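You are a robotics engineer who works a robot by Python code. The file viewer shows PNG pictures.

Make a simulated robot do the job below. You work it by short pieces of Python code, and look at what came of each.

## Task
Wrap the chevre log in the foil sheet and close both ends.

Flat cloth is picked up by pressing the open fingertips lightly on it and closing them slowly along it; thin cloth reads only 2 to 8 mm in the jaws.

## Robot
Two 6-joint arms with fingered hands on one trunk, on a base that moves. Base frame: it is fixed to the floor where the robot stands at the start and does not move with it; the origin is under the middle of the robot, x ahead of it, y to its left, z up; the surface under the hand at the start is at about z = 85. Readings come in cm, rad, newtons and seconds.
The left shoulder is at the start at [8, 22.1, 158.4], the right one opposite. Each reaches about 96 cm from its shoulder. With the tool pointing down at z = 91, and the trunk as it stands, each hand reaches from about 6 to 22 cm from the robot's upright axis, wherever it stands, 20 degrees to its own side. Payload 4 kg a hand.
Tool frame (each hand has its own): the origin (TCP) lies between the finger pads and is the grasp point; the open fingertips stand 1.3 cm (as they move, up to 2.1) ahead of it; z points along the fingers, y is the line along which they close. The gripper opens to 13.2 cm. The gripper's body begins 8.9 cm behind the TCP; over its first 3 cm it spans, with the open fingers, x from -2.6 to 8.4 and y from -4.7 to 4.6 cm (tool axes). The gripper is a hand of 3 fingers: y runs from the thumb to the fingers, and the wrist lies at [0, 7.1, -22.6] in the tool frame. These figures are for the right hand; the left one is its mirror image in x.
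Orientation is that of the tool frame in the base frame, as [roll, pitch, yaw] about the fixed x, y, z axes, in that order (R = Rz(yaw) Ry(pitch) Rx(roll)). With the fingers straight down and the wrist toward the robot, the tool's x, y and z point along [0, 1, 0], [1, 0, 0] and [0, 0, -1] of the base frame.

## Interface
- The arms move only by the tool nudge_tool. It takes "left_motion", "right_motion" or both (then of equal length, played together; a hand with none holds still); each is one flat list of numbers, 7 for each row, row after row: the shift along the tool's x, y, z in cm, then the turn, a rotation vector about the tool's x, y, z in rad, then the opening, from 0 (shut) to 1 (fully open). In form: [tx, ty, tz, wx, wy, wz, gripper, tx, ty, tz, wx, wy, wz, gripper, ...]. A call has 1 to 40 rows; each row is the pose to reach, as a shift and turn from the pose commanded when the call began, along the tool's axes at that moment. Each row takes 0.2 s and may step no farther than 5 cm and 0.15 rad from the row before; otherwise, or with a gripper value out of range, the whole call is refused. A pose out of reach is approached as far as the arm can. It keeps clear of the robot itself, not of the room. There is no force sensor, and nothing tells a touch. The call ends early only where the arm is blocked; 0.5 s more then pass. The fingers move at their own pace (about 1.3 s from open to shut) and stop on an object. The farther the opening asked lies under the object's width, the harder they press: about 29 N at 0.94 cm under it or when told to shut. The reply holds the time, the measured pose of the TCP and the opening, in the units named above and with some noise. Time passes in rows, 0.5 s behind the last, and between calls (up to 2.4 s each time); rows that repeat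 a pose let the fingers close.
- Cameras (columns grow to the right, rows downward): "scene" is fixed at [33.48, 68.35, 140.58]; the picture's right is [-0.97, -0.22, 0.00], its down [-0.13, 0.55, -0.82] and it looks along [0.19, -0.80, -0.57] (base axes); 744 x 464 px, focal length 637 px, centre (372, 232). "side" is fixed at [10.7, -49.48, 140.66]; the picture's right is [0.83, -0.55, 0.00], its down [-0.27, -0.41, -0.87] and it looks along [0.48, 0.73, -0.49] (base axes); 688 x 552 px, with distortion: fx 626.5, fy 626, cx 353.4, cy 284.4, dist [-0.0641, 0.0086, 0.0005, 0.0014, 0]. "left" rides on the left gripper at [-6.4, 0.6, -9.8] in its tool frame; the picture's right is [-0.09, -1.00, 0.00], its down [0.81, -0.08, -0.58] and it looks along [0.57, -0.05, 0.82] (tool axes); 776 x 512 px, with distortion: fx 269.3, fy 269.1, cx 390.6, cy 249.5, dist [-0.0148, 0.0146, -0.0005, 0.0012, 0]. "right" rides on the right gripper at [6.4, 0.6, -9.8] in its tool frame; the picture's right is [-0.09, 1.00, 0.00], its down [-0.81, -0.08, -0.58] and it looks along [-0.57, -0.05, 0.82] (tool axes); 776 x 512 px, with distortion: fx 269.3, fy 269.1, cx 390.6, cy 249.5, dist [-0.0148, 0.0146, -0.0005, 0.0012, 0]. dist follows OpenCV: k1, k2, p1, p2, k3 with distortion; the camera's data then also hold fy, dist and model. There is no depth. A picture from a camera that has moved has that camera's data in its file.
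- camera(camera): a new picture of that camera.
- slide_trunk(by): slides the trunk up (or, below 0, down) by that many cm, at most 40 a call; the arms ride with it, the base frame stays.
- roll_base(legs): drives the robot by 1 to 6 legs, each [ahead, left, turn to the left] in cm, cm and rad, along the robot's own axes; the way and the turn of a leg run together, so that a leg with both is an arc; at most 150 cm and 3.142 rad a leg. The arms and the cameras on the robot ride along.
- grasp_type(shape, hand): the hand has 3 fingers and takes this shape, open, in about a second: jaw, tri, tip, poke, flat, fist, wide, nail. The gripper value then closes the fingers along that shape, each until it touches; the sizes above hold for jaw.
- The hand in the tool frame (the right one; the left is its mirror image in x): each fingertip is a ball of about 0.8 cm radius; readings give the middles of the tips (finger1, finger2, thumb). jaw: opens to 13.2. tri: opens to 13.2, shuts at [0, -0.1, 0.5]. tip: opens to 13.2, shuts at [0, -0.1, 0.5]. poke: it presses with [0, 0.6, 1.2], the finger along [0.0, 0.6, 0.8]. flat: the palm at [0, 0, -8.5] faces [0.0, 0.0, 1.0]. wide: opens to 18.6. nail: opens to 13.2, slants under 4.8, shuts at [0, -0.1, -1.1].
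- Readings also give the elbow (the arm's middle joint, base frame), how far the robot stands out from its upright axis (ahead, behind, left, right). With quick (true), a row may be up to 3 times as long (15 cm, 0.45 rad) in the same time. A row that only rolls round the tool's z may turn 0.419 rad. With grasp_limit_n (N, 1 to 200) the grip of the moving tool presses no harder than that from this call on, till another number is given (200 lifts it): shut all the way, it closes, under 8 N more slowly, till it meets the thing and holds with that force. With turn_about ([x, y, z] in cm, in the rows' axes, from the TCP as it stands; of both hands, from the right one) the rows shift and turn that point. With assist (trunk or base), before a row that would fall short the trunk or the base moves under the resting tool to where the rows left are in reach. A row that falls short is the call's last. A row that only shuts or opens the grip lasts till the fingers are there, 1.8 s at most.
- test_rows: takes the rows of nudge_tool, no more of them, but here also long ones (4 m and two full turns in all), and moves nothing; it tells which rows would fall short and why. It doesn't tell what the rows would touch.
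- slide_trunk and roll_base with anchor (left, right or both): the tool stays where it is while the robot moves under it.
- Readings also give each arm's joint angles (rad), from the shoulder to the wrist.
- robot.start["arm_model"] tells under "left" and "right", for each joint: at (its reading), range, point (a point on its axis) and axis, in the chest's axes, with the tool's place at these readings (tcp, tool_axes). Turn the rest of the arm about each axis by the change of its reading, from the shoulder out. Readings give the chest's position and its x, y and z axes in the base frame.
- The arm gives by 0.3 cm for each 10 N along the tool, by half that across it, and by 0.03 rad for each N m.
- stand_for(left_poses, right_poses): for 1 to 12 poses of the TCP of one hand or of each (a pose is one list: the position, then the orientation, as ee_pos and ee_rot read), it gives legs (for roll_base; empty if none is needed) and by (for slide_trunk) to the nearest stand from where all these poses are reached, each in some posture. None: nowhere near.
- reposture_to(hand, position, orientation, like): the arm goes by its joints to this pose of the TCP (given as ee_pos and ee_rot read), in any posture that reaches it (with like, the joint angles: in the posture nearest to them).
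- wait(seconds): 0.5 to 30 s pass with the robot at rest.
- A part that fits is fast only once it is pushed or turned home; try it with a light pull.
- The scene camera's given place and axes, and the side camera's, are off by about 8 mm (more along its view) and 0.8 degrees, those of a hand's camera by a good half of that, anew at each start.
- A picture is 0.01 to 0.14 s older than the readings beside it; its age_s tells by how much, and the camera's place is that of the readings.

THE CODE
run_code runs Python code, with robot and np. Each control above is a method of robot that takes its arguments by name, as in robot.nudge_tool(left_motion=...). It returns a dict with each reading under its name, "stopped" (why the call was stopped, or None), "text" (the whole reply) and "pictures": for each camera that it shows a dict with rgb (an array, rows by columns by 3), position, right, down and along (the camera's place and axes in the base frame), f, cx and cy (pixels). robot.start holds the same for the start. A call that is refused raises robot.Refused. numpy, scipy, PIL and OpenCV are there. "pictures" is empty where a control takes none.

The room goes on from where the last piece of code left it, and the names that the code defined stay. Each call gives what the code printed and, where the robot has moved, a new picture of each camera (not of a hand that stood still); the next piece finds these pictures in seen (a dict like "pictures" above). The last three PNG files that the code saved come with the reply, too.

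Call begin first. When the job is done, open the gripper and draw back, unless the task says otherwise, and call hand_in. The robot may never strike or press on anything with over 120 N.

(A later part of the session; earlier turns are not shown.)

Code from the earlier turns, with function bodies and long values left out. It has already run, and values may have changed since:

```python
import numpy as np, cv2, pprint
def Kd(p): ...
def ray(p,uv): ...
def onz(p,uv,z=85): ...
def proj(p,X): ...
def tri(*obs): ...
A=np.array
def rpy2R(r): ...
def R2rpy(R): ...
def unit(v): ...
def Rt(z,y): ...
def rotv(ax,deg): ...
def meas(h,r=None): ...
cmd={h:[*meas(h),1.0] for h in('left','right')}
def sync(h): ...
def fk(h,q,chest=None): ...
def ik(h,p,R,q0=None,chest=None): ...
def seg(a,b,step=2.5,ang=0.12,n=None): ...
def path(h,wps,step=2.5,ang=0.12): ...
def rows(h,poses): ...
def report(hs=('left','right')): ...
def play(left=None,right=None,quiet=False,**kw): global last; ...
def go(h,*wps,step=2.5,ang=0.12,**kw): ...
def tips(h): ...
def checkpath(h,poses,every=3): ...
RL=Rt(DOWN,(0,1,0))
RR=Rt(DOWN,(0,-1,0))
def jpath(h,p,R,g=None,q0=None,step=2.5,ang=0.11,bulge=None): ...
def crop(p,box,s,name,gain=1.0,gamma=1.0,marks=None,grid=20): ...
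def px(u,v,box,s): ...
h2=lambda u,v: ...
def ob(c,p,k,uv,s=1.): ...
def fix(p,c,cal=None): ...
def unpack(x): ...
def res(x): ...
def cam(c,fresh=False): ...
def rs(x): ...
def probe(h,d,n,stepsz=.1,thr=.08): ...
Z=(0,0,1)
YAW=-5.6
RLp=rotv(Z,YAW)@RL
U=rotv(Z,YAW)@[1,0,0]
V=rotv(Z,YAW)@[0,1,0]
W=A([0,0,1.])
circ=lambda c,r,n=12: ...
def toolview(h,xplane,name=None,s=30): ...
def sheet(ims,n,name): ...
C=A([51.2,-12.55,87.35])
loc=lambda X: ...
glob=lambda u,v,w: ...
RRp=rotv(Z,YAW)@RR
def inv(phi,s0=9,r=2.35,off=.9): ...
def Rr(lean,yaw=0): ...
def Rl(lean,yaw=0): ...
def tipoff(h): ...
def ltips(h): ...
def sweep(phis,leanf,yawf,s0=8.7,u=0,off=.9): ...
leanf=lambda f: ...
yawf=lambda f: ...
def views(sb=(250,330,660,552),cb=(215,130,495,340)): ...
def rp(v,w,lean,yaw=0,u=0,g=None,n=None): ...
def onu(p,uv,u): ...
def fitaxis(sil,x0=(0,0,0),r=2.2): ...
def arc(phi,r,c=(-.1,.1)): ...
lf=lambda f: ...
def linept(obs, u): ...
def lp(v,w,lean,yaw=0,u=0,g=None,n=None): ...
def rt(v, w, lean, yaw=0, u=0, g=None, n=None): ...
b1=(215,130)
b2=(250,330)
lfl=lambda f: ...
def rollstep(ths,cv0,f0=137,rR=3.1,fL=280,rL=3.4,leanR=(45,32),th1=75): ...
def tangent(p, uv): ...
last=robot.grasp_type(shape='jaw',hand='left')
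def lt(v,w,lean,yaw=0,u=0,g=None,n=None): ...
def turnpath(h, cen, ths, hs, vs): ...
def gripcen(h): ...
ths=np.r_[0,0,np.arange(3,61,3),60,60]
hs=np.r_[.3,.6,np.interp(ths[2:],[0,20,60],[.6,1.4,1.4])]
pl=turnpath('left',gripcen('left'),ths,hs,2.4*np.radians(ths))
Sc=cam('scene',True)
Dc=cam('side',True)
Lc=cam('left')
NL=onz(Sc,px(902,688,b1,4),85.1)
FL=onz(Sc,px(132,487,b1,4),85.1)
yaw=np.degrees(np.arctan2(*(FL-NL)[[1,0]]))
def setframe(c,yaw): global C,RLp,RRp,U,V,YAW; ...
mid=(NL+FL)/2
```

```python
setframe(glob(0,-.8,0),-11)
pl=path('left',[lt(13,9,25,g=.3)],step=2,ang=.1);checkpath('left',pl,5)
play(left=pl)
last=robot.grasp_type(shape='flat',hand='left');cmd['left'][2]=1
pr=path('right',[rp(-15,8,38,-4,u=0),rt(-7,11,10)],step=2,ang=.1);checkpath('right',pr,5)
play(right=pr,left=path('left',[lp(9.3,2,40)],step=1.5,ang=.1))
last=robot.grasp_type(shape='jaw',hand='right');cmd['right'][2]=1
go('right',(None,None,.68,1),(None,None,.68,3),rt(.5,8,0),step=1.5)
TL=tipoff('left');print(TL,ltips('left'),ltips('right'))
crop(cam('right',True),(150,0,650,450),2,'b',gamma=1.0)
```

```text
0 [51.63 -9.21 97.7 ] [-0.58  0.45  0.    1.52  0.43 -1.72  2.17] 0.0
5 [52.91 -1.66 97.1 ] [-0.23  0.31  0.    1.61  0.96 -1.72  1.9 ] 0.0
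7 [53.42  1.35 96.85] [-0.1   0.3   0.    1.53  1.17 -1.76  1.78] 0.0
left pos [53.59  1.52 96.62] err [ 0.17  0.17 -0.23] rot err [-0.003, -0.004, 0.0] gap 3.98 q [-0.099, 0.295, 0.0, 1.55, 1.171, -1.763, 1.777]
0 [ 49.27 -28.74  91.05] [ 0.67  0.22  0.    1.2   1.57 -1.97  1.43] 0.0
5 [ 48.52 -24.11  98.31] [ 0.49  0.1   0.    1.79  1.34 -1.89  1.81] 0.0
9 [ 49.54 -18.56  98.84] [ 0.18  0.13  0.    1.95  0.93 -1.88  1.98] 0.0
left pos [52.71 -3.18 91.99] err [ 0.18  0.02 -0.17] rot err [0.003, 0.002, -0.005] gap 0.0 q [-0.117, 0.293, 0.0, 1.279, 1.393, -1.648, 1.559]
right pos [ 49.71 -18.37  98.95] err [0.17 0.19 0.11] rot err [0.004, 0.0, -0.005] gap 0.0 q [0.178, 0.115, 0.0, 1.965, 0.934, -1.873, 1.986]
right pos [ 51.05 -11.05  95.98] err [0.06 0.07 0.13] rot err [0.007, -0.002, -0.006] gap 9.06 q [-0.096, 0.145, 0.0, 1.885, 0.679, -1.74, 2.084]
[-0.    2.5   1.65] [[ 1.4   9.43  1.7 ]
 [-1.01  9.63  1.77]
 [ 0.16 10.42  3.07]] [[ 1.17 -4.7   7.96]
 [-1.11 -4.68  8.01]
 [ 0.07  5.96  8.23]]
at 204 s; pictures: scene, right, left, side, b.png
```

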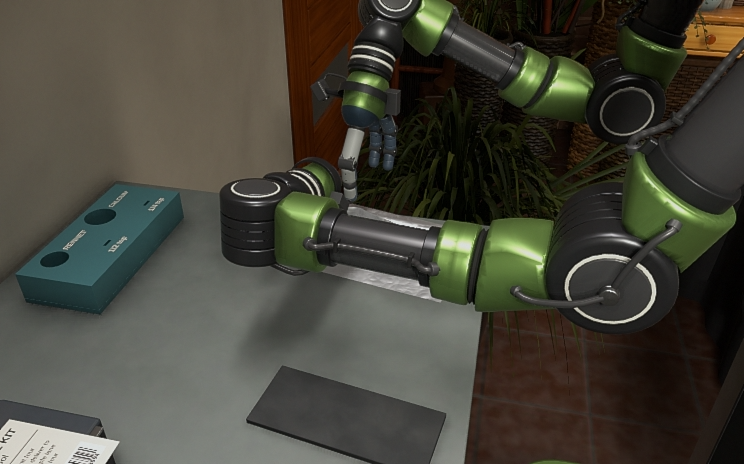

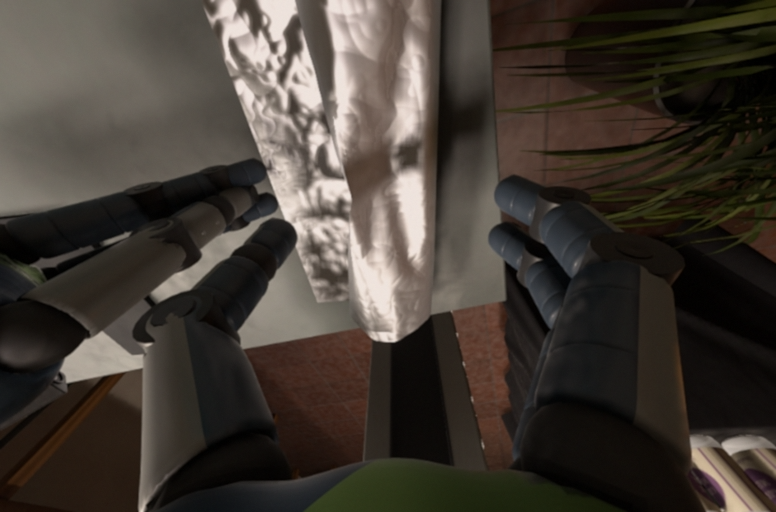

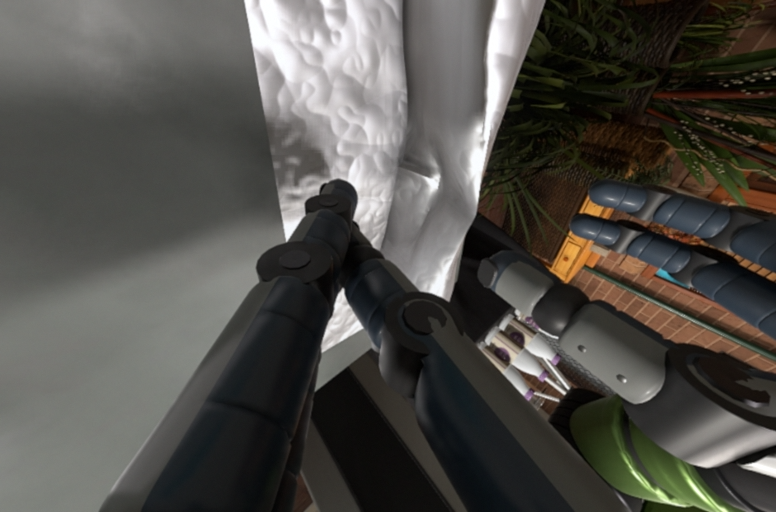

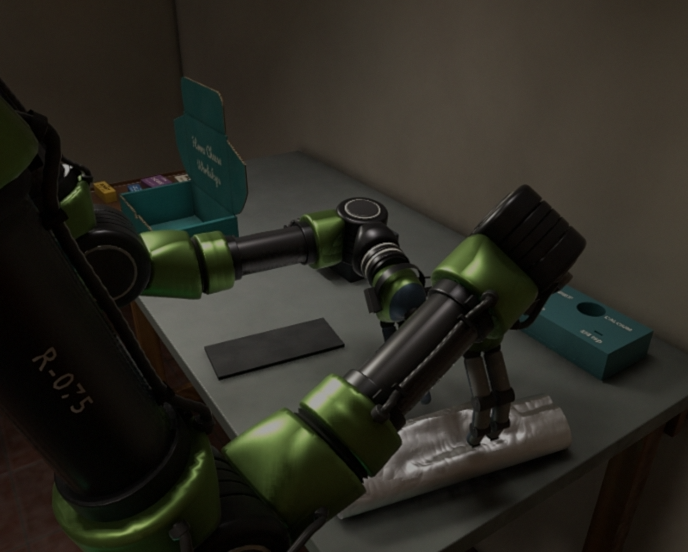

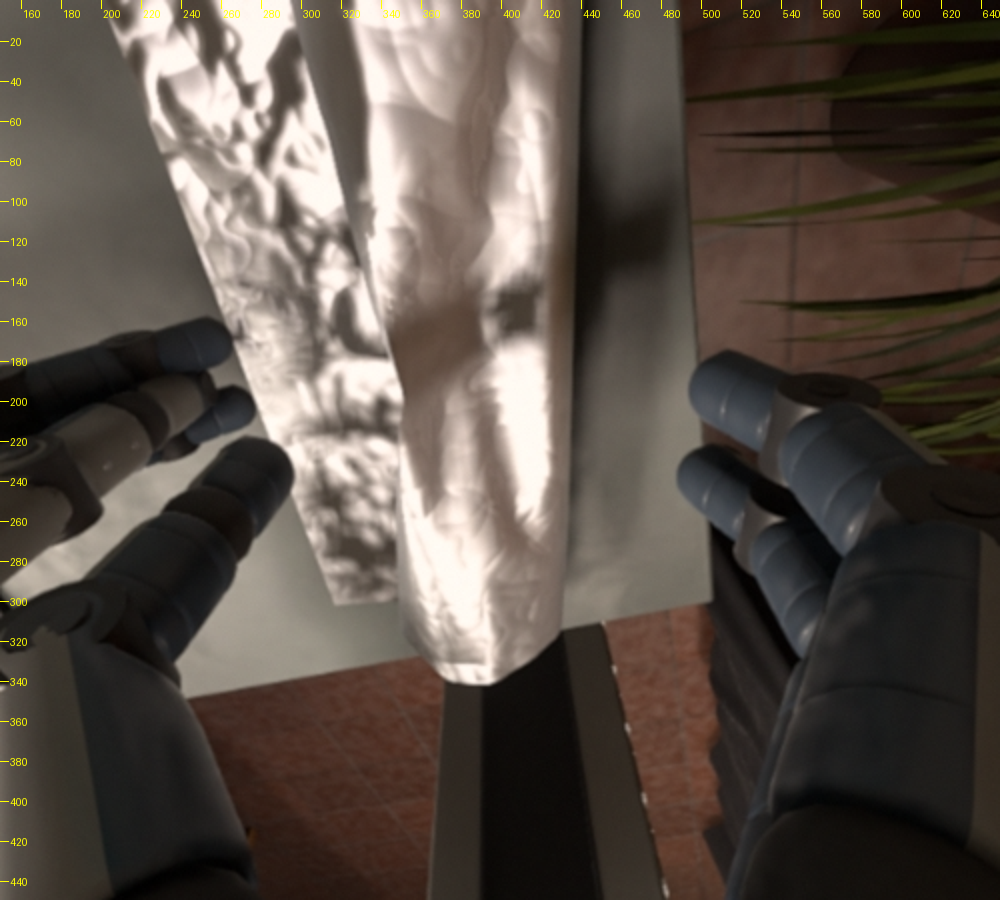

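```python
go('left',lp(12,2,42),step=1)
go('right',rt(.6,5,0,g=.6),rt(.6,-.45,0),step=1)
go('right',rt(.1,-.45,0,g=.42,n=8),(None,None,0,1),(None,None,0,7),grasp_limit_n=4)
print(ltips('right'),last['right_fingertips'])
crop(cam('left',True),(150,0,650,450),2,'b',gamma=.9)
```

```text
left pos [53.06 -0.5  92.17] err [ 0.02  0.08 -0.13] rot err [-0.002, -0.001, -0.003] gap 0.0 q [-0.054, 0.302, 0.0, 1.246, 1.429, -1.707, 1.527]
right pos [ 51.04 -10.88  87.58] err [0.03 0.15 0.18] rot err [0.005, -0.001, -0.006] gap 7.95 q [-0.099, 0.098, 0.0, 1.693, 0.667, -1.552, 1.937]
right pos [ 50.85 -11.43  87.44] err [-0.06  0.09  0.04] rot err [0.005, -0.001, -0.006] gap 4.66 q [-0.089, 0.093, 0.0, 1.696, 0.67, -1.557, 1.929]
[[ 1.13 -3.1  -0.42]
 [-1.3  -3.12 -0.5 ]
 [-0.05  3.22 -0.34]] [[1.23, 3.27, 0.44], [-1.2, 3.3, 0.52], [0.01, -3.04, 0.4]]
at 211 s; pictures: scene, right, left, side, b.png
```

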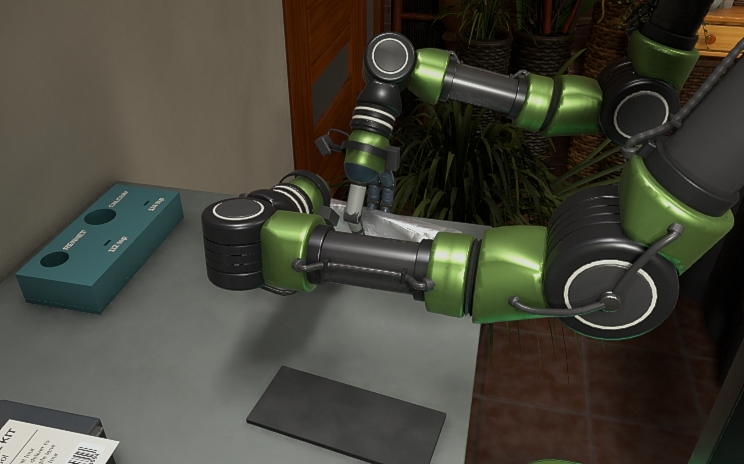

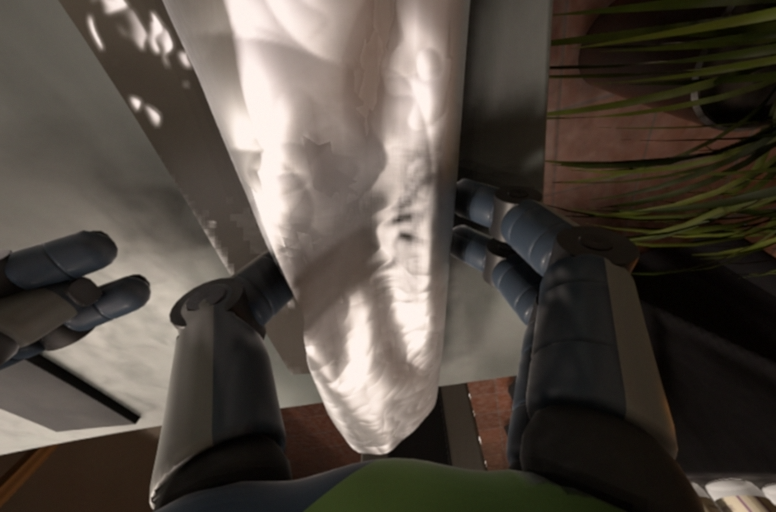

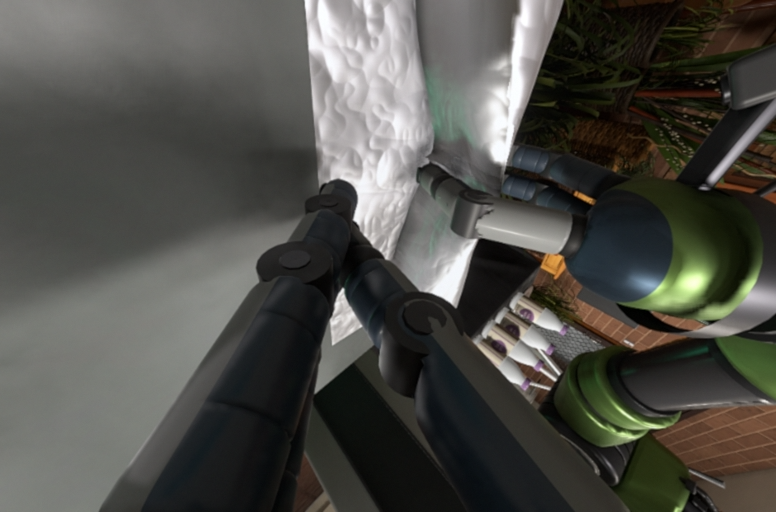

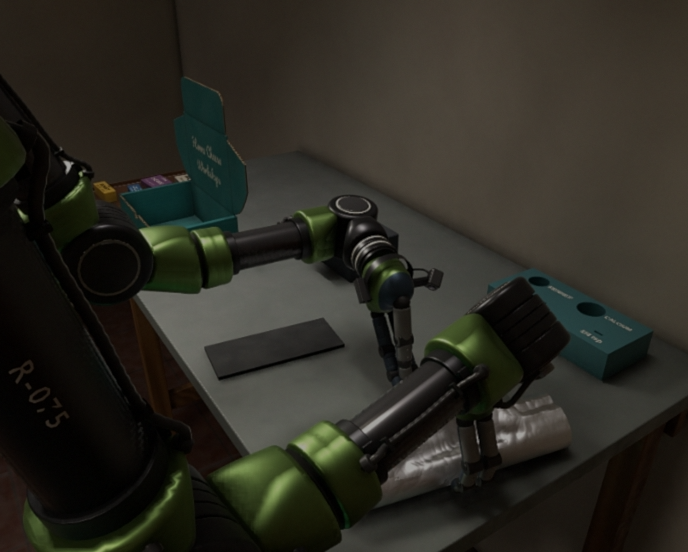

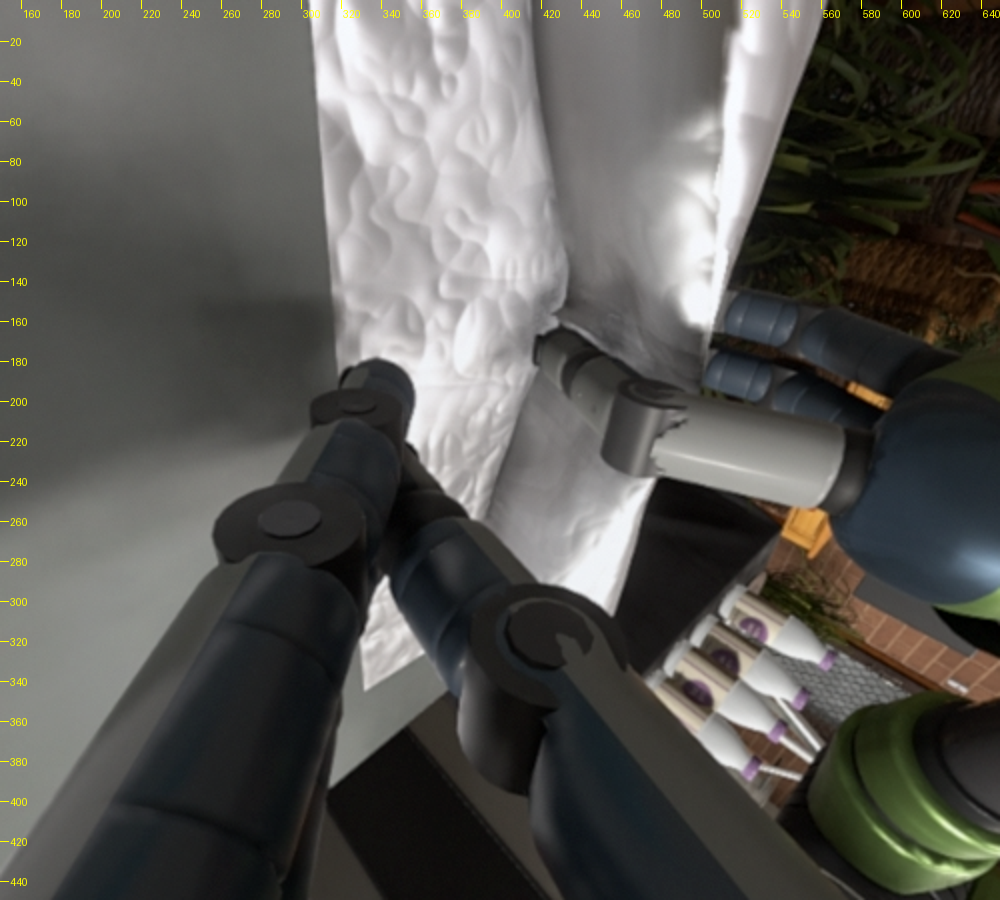

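```python
go('right',rt(-.45,-.55,0,g=.415,n=1),(None,None,None,4),grasp_limit_n=12)
print(ltips('right'))
go('left',lp(9.2,0,42),lp(9.2,-1.0,42),step=.7);print(ltips('left'))
go('left',lp(9.2,-1.5,42,n=2),(None,None,None,1));print(ltips('left'),last['left_fingertips'])
go('left',lp(11.2,-1.5,42,n=10),(None,None,None,1));print(ltips('left'),last['left_fingertips'],ltips('right'))
crop(cam('right',True),(150,0,650,512),2,'b',gamma=1.0);crop(cam('side',True),(250,330,660,552),3,'a',gamma=.65)
```

```text
right pos [ 50.95 -12.    87.36] err [0.14 0.06 0.06] rot err [0.005, -0.001, -0.006] gap 5.52 q [-0.073, 0.089, 0.0, 1.698, 0.674, -1.564, 1.915]
[[ 1.37 -3.87 -0.64]
 [-1.11 -3.9  -0.48]
 [ 0.14  3.32 -0.42]]
left pos [52.68 -3.3  89.12] err [ 0.17  0.03 -0.18] rot err [-0.001, 0.001, -0.004] gap 0.0 q [-0.11, 0.309, 0.0, 1.15, 1.424, -1.639, 1.447]
[[ 1.4   9.16 -1.21]
 [-1.    9.35 -1.15]
 [ 0.16 10.2   0.12]]
left pos [52.76 -3.29 88.66] err [ 0.25  0.04 -0.14] rot err [0.0, -0.001, -0.003] gap 0.0 q [-0.11, 0.318, 0.0, 1.126, 1.421, -1.635, 1.429]
[[ 1.39  9.03 -1.42]
 [-0.97  9.2  -1.57]
 [ 0.24 10.23 -0.34]] [[-1.14, 2.17, 1.65], [1.22, 2.39, 1.65], [0.01, 2.33, 0.05]]
left pos [53.05 -1.28 88.68] err [ 0.16  0.08 -0.12] rot err [-0.002, -0.001, -0.003] gap 0.0 q [-0.07, 0.321, 0.0, 1.119, 1.417, -1.674, 1.421]
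[[ 1.32 11.16 -1.38]
 [-0.99 11.18 -1.41]
 [ 0.14 12.08 -0.42]] [[-1.17, 2.23, 1.57], [1.14, 2.26, 1.58], [0.01, 2.27, 0.24]] [[ 1.37 -3.87 -0.64]
 [-1.11 -3.9  -0.48]
 [ 0.14  3.32 -0.42]]
at 219 s; pictures: scene, right, left, side, b.png, a.png
```

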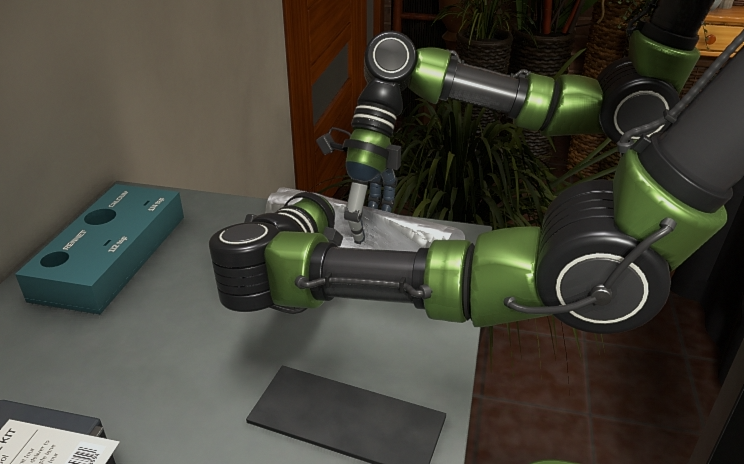

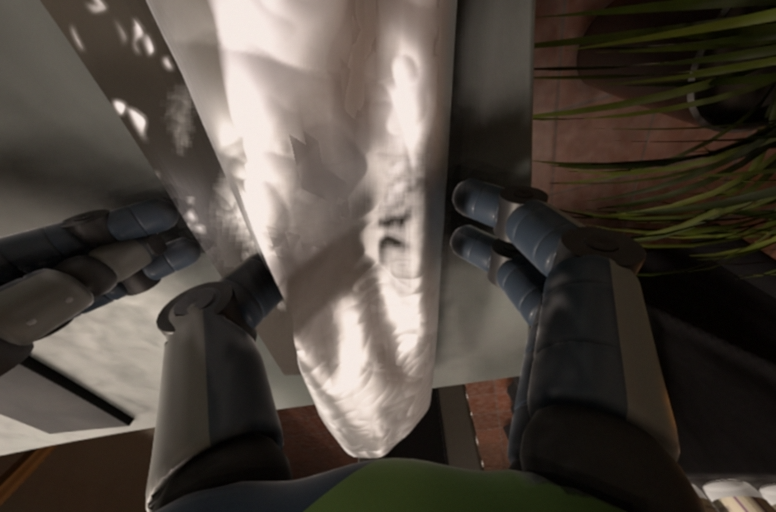

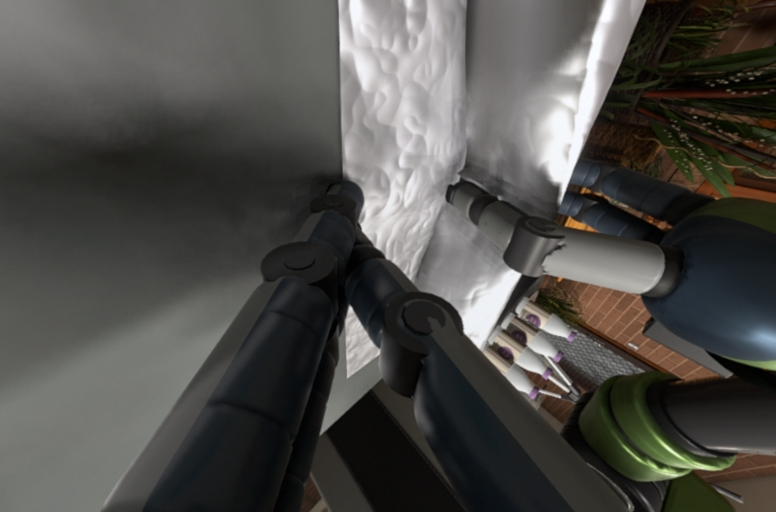

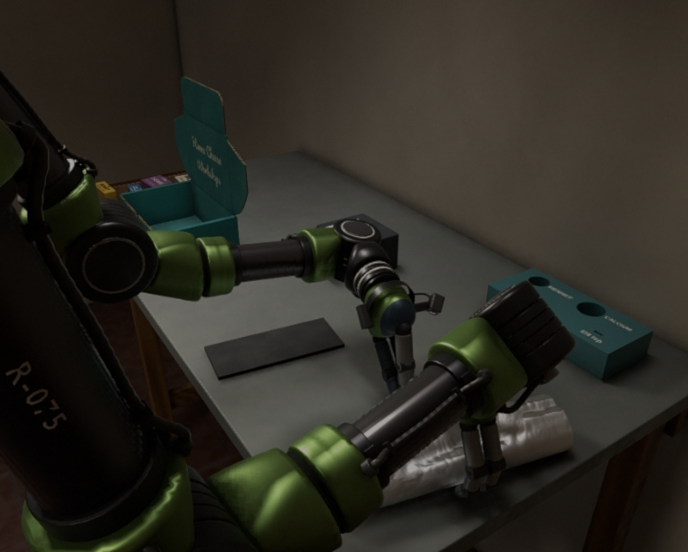

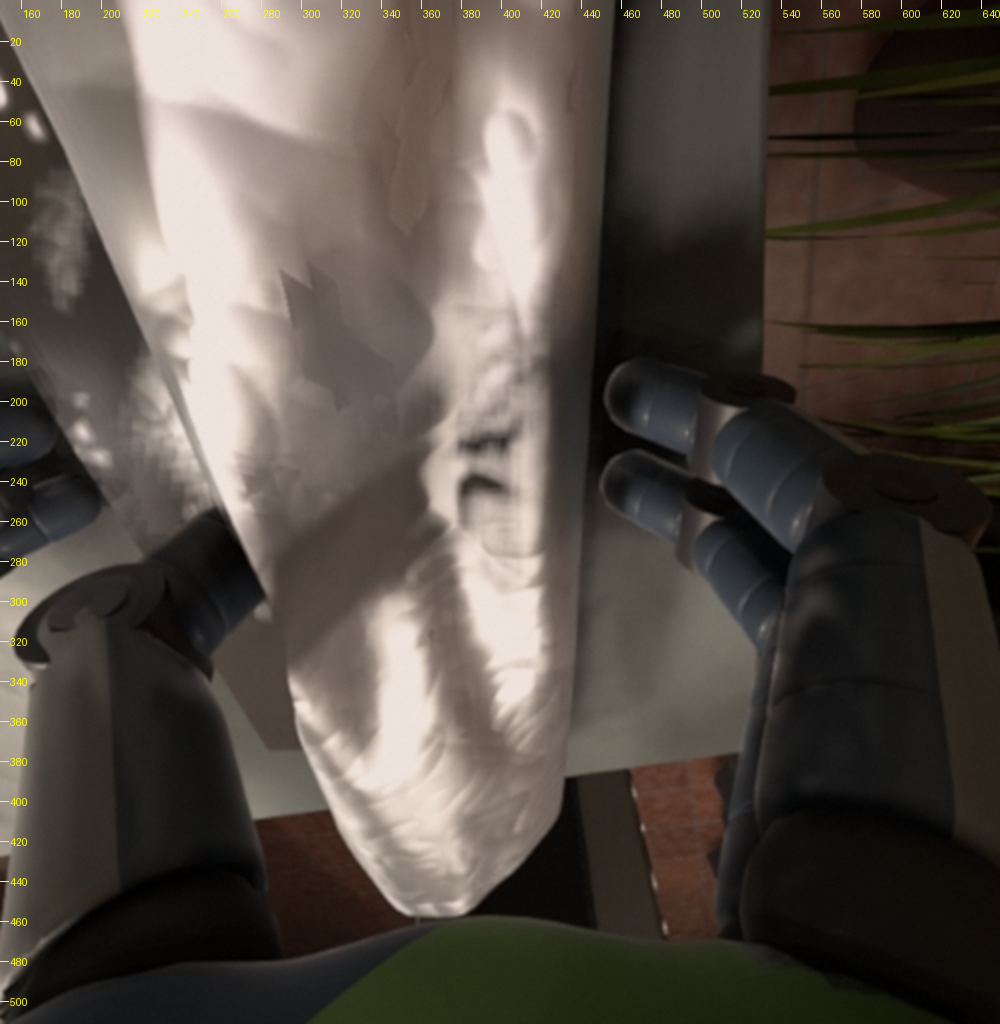

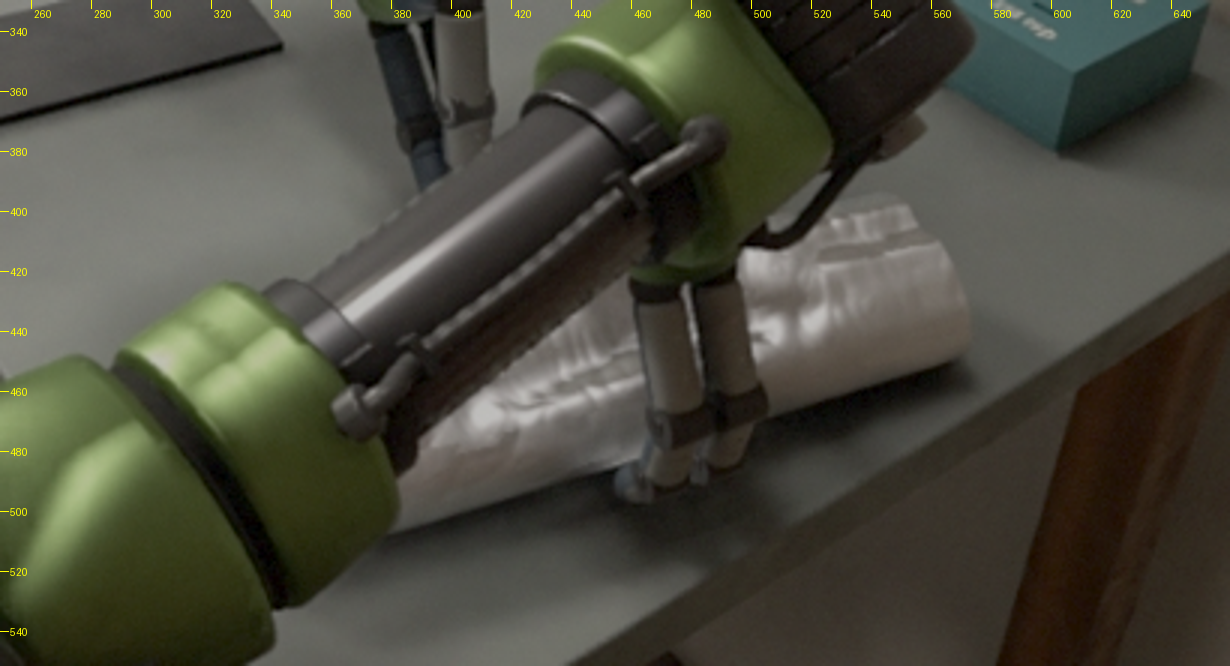

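```python
go('left',lp(12,1,42),lp(17,2,42),step=1.2)
go('right',rt(-.1,-.55,0,g=0,n=2),(None,None,0,6),grasp_limit_n=4)
go('right',rt(4.9,-.55,0),(None,None,None,1),step=.35)
print(ltips('right'))
Lc=cam('left',True);crop(Lc,(150,0,650,450),2,'b',gamma=.9)
```

```text
left pos [54.01  4.41 92.  ] err [ 0.02  0.08 -0.3 ] rot err [-0.002, -0.001, -0.002] gap 0.0 q [0.045, 0.33, 0.0, 1.21, 1.421, -1.803, 1.501]
right pos [ 50.98 -11.53  87.38] err [0.1  0.18 0.08] rot err [0.005, -0.001, -0.006] gap 4.47 q [-0.082, 0.091, 0.0, 1.698, 0.67, -1.56, 1.923]
right pos [52.08 -6.77 87.39] err [0.25 0.04 0.09] rot err [0.004, -0.001, -0.006] gap 4.46 q [-0.192, 0.134, 0.0, 1.641, 0.644, -1.485, 2.0]
[[ 1.45  1.9  -0.63]
 [-1.01  1.93 -0.68]
 [ 0.25  8.18 -0.45]]
at 230 s; pictures: scene, right, left, side, b.png
```

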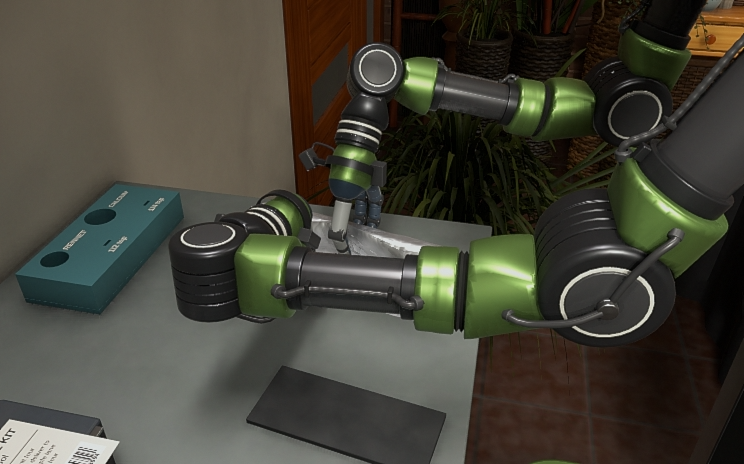

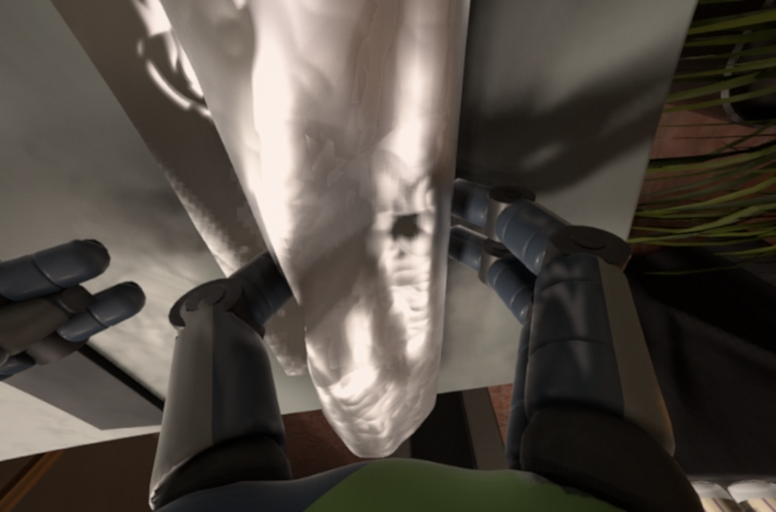

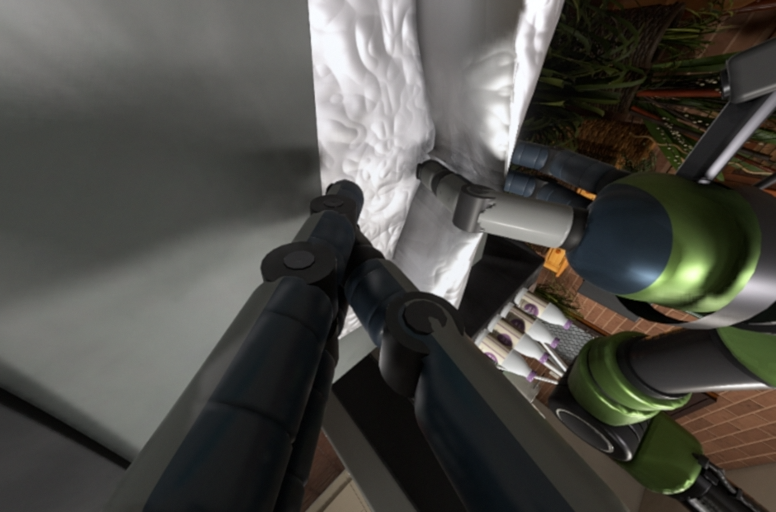

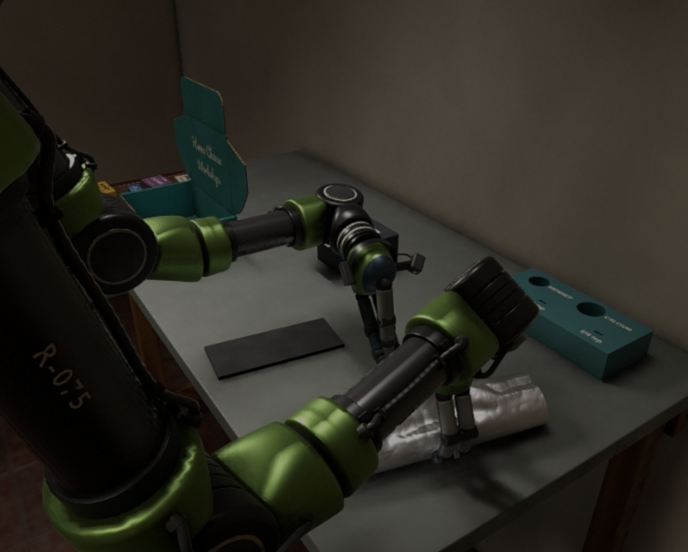

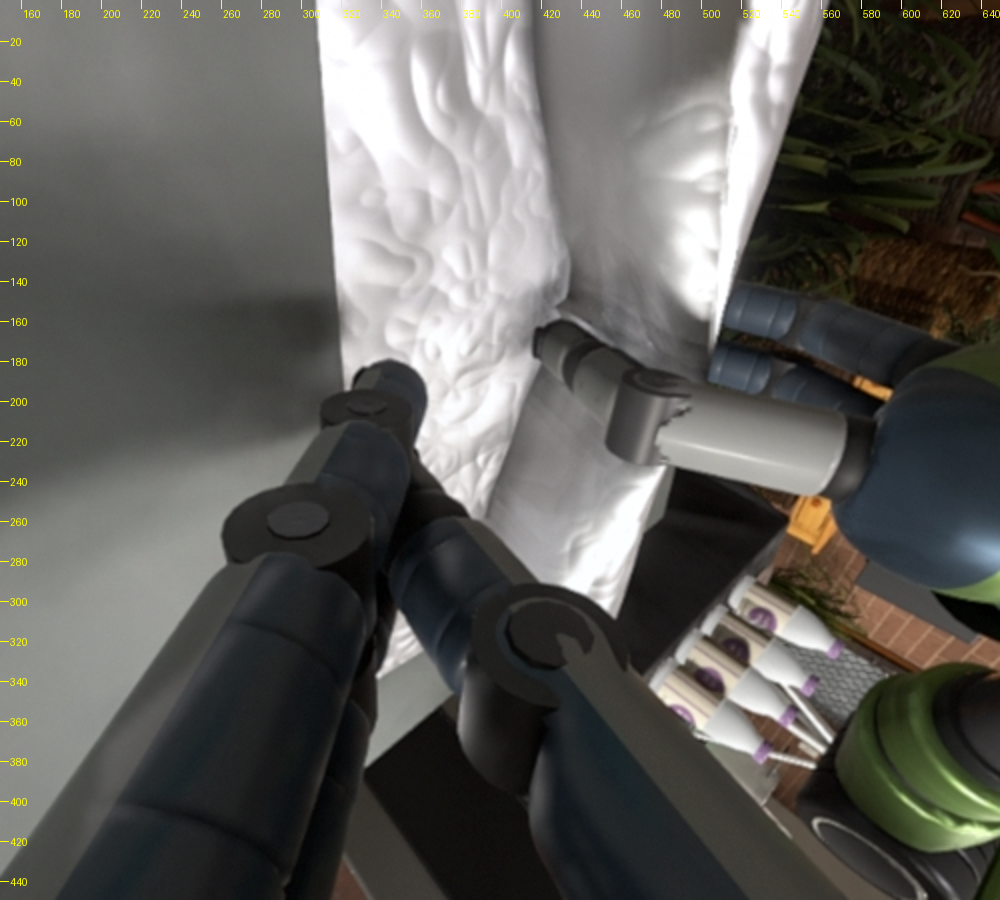

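```python
TL=tipoff('left');print(TL)
go('left',lp(14,0,42),lp(14,-1.0,42),step=.8)
go('left',lp(14,-1.6,42,n=3),(None,None,None,1));print(ltips('left'),last['left_fingertips'])
go('right',rt(4.5,-.55,0,g=.415,n=1),(None,None,None,4),grasp_limit_n=12)
go('right',rt(2.5,-.55,0,n=10),(None,None,None,1));print(ltips('right'),ltips('left'))
crop(cam('left',True),(150,0,650,450),2,'b',gamma=.9);crop(cam('side',True),(250,330,660,552),3,'a',gamma=.65)
```

```text
[-0.    2.25  1.58]
left pos [53.5   1.5  88.85] err [ 0.05 -0.02 -0.22] rot err [-0.001, 0.0, -0.003] gap 0.0 q [-0.01, 0.332, 0.0, 1.11, 1.408, -1.733, 1.414]
left pos [53.69  1.59 88.45] err [ 0.24  0.07 -0.02] rot err [-0.001, -0.001, -0.004] gap 0.0 q [-0.01, 0.339, 0.0, 1.086, 1.405, -1.73, 1.393]
[[ 1.44 13.9  -1.41]
 [-1.01 13.82 -1.24]
 [ 0.2  14.93 -0.54]] [[-1.21, 1.95, 1.56], [1.24, 1.77, 1.49], [0.03, 2.13, 0.22]]
right pos [51.77 -7.17 87.54] err [0.02 0.03 0.24] rot err [0.005, -0.001, -0.006] gap 5.44 q [-0.185, 0.129, 0.0, 1.649, 0.646, -1.491, 1.997]
right pos [51.32 -9.02 87.4 ] err [-0.05  0.14  0.1 ] rot err [0.005, -0.001, -0.006] gap 5.44 q [-0.141, 0.113, 0.0, 1.67, 0.658, -1.52, 1.965]
[[ 1.11 -0.98 -0.59]
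 [-1.33 -0.87 -0.56]
 [-0.07  6.34 -0.39]] [[ 1.34 13.64 -1.46]
 [-0.99 13.71 -1.5 ]
 [ 0.23 14.96 -0.76]]
at 238 s; pictures: scene, right, left, side, b.png, a.png
```

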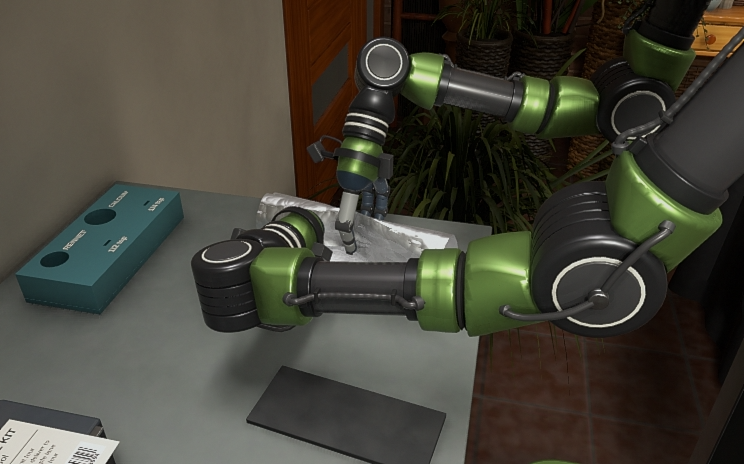

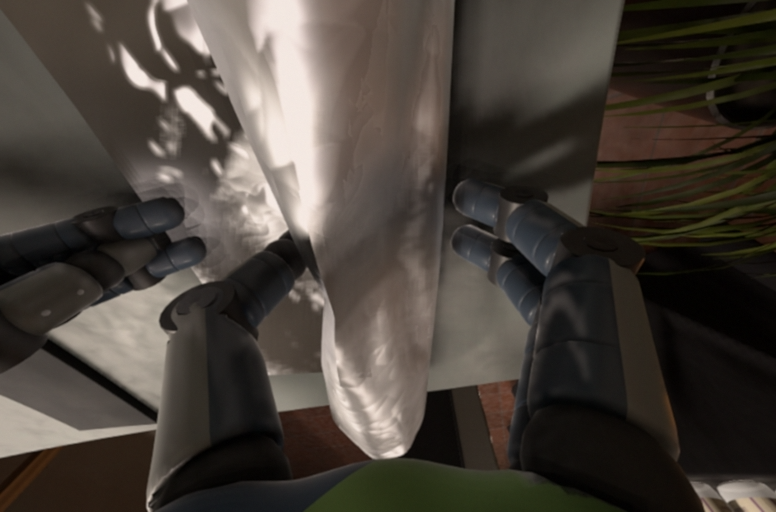

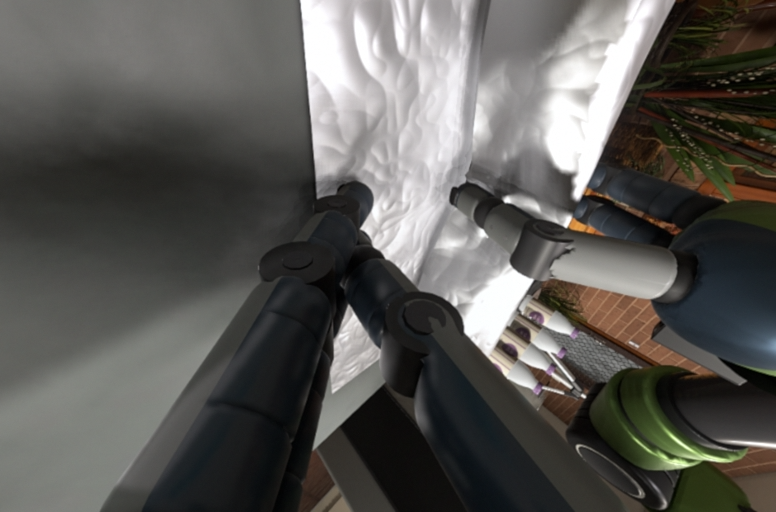

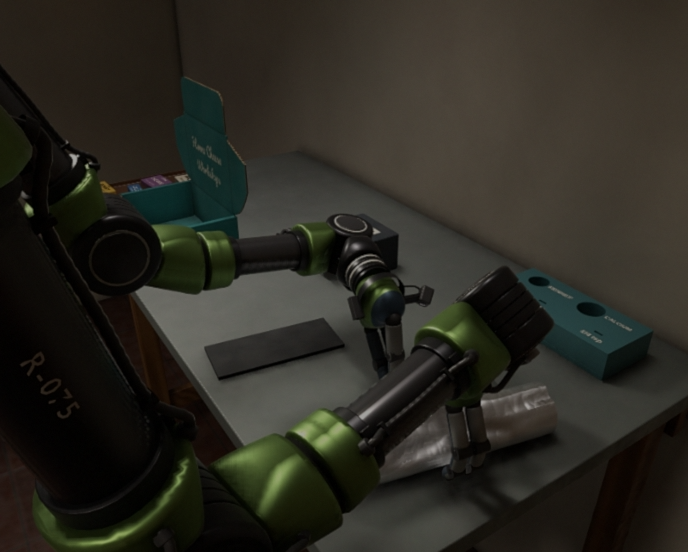

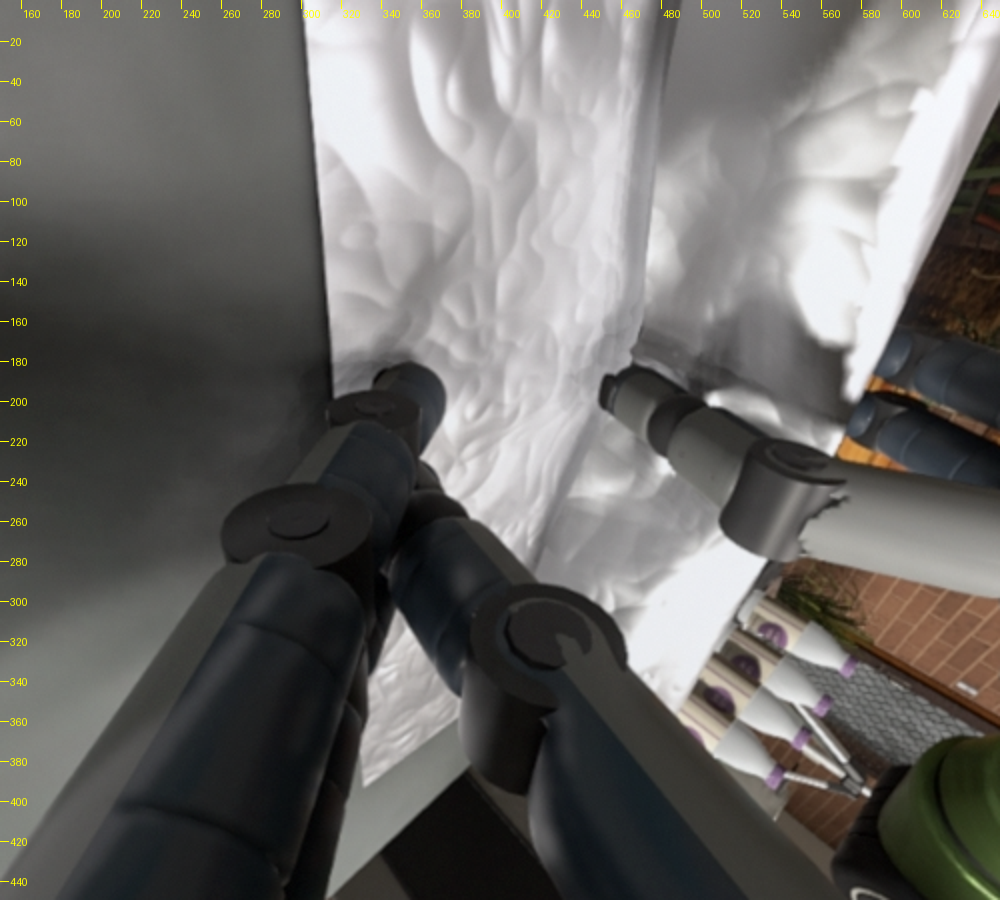

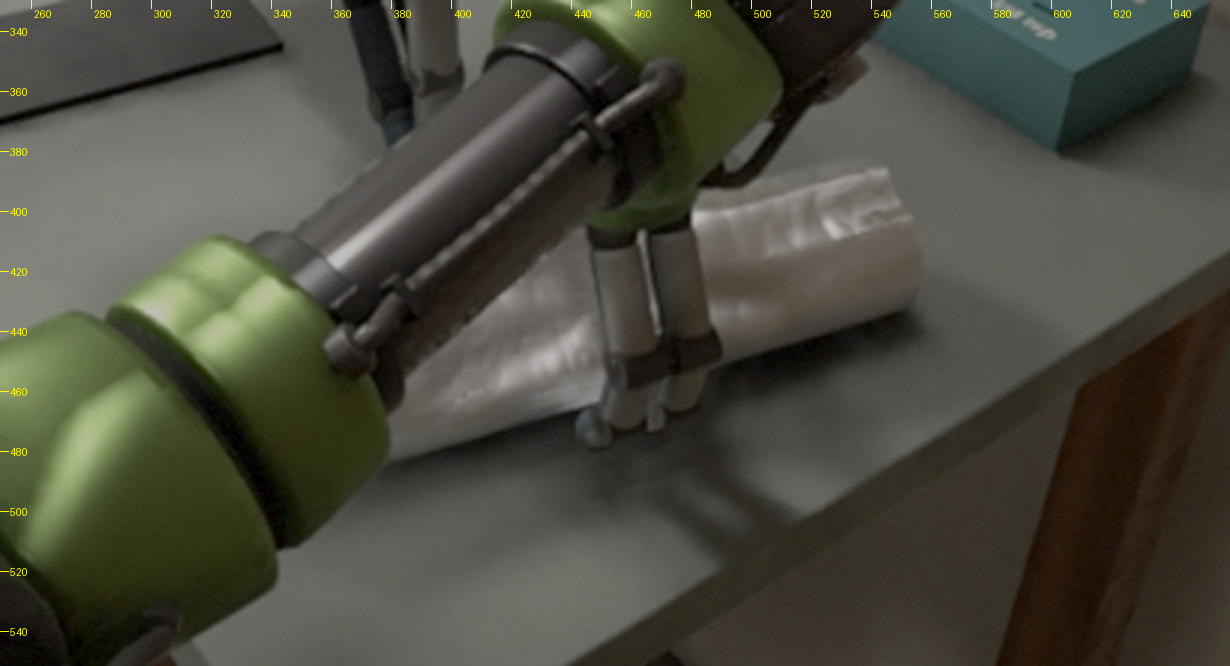

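```python
Lc=cam('left');Rc=cam('right');Sc=cam('scene');Dc=cam('side')
crop(Sc,(240,170,480,290),6,'a',gamma=1.0)
print('left cam silhouette')
for uv in[(668,15),(620,110),(590,175),(575,210),(540,275),(505,335)]: print(*tangent(Lc,uv))
print('right cam left silhouette')
for uv in[(190,5),(240,120),(290,225),(322,300),(326,390)]: print(*tangent(Rc,uv))
print('right cam right silhouette')
for uv in[(454,5),(448,130),(440,250),(428,380)]: print(*tangent(Rc,uv))
print('edge in left cam')
for uv in[(488,5),(477,100),(470,170),(443,232),(420,280)]: print(*tangent(Lc,uv))
print('side top')
for uv in[px(880,167,b2,3),px(700,210,b2,3)]: print(*tangent(Dc,uv))
print('tail',loc(onz(Lc,(302,5),85.1)),loc(onz(Lc,(314,190),85.1)),loc(onz(Lc,(331,392),85.1)))
```

```text
left cam silhouette
[-0.19  0.98] 3.466544492637444 9.37950714741401
[-0.18  0.98] 3.6253266084535882 5.538317352212736
[-0.17  0.99] 3.8356488421930712 1.9331239403324416
[-0.16  0.99] 4.02114659826188 -0.42341242193154255
[-0.16  0.99] 4.007112889046734 -6.188090840005623
[-0.17  0.99] 3.7872358940055504 -13.98096251377961
right cam left silhouette
[-0.88 -0.48] -6.483464084891967 7.657731013171536
[-0.88 -0.47] -6.405904256536243 5.67005694362069
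[-0.9  -0.44] -6.145503857151179 2.6034488373019644
[-0.9  -0.43] -5.978626956038596 -0.9178083882799013
[-0.83 -0.56] -7.154555198115496 -4.964267515742446
right cam right silhouette
[-0.98  0.18] -0.1581795922203879 7.511242533419446
[-0.99  0.17] -0.23108410376673794 4.29208674133772
[-0.99  0.15] -0.4608257659203856 -0.8340247496748592
[-1.    0.07] -1.1923303322459673 -12.051473846061658
edge in left cam
[-0.55  0.83] -4.939668725773903 9.662533024374396
[-0.53  0.85] -4.294090973791516 5.088518167708844
[-0.5   0.87] -3.5927293223844687 0.5095303476540808
[-0.53  0.85] -4.4914551107662355 -5.0951497859604045
[-0.58  0.82] -5.616689362560022 -10.776517947534026
side top
[-0.72 -0.7 ] -5.3511588588973495 15.327059335259166
[-0.71 -0.7 ] -5.7514673517954975 6.3278581683470705
tail [ 7.78 14.96 -2.3 ] [ 2.06 15.05 -2.3 ] [-14.34  15.    -2.3 ]
at 238 s; pictures: a.png
```

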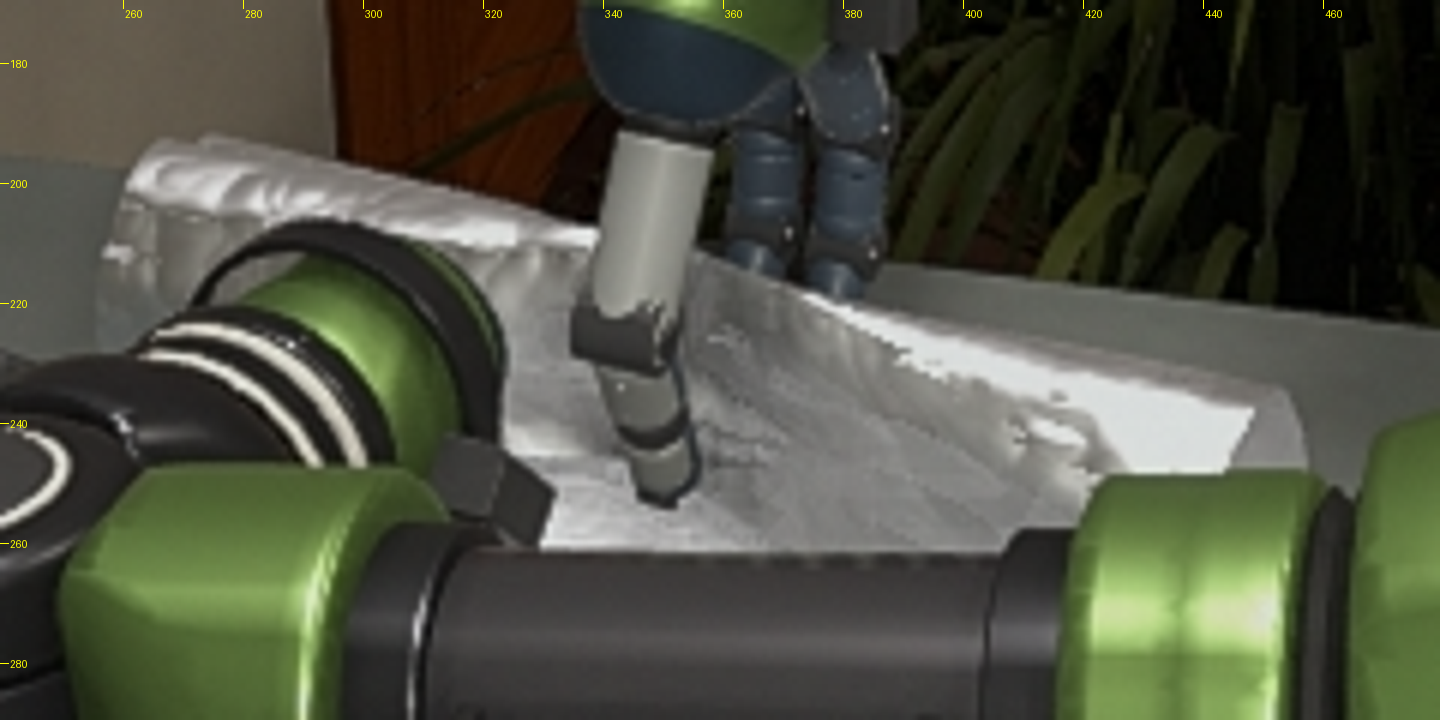

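```python
go('right',rt(0.1,.6,0,n=12),(None,None,None,1));print(ltips('right'),ltips('left'))
go('right',rt(.6,.6,0,g=.65,n=4),(None,None,None,2),rt(.3,8,0),step=1)
pr=path('right',[rt(-8,10,22,g=.3),rt(-16,3,50,-3)],step=2,ang=.1)
pl=path('left',[lp(14.5,1.5,42),lp(19,9,25)],step=1.5,ang=.1);checkpath('right',pr,4)
play(left=pl,right=pr)
last=robot.grasp_type(shape='flat',hand='right');cmd['right'][2]=1
Sc=cam('scene',True);Dc=cam('side',True)
crop(Dc,(250,330,660,552),3,'a',gamma=.65);crop(Sc,(215,130,495,340),4,'c')
```

```text
right pos [ 50.98 -11.38  88.49] err [0.07 0.14 0.04] rot err [0.005, -0.001, -0.006] gap 5.41 q [-0.086, 0.098, 0.0, 1.723, 0.67, -1.581, 1.946]
[[ 1.23 -3.36  0.5 ]
 [-1.21 -3.25  0.53]
 [-0.08  3.9   0.8 ]] [[ 1.23 13.67 -1.41]
 [-1.1  13.69 -1.21]
 [ 0.07 15.1  -0.69]]
right pos [ 51.15 -11.34  96.09] err [ 0.2  -0.02  0.24] rot err [0.005, 0.0, -0.008] gap 8.61 q [-0.089, 0.147, 0.0, 1.883, 0.681, -1.744, 2.08]
0 [ 50.63 -12.98  96.24] [-0.01  0.13  0.    1.88  0.77 -1.75  2.03] 0.0
4 [ 49.34 -19.63  97.82] [ 0.31  0.1   0.    1.86  1.15 -1.85  1.87] 0.0
8 [ 48.28 -24.98  93.07] [ 0.56  0.11  0.    1.53  1.42 -1.91  1.59] 0.0
10 [ 47.76 -27.66  90.69] [ 0.66  0.17  0.    1.29  1.52 -1.98  1.45] 0.0
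left pos [54.35  5.81 98.72] err [ 0.09  0.12 -0.06] rot err [-0.001, 0.002, -0.001] gap 0.0 q [-0.014, 0.325, 0.0, 1.567, 1.196, -1.861, 1.798]
right pos [ 47.75 -27.68  90.87] err [-0.01 -0.02  0.18] rot err [0.005, 0.001, -0.001] gap 4.01 q [0.665, 0.161, 0.0, 1.318, 1.534, -1.988, 1.468]
at 248 s; pictures: scene, right, left, side, a.png, c.png
```

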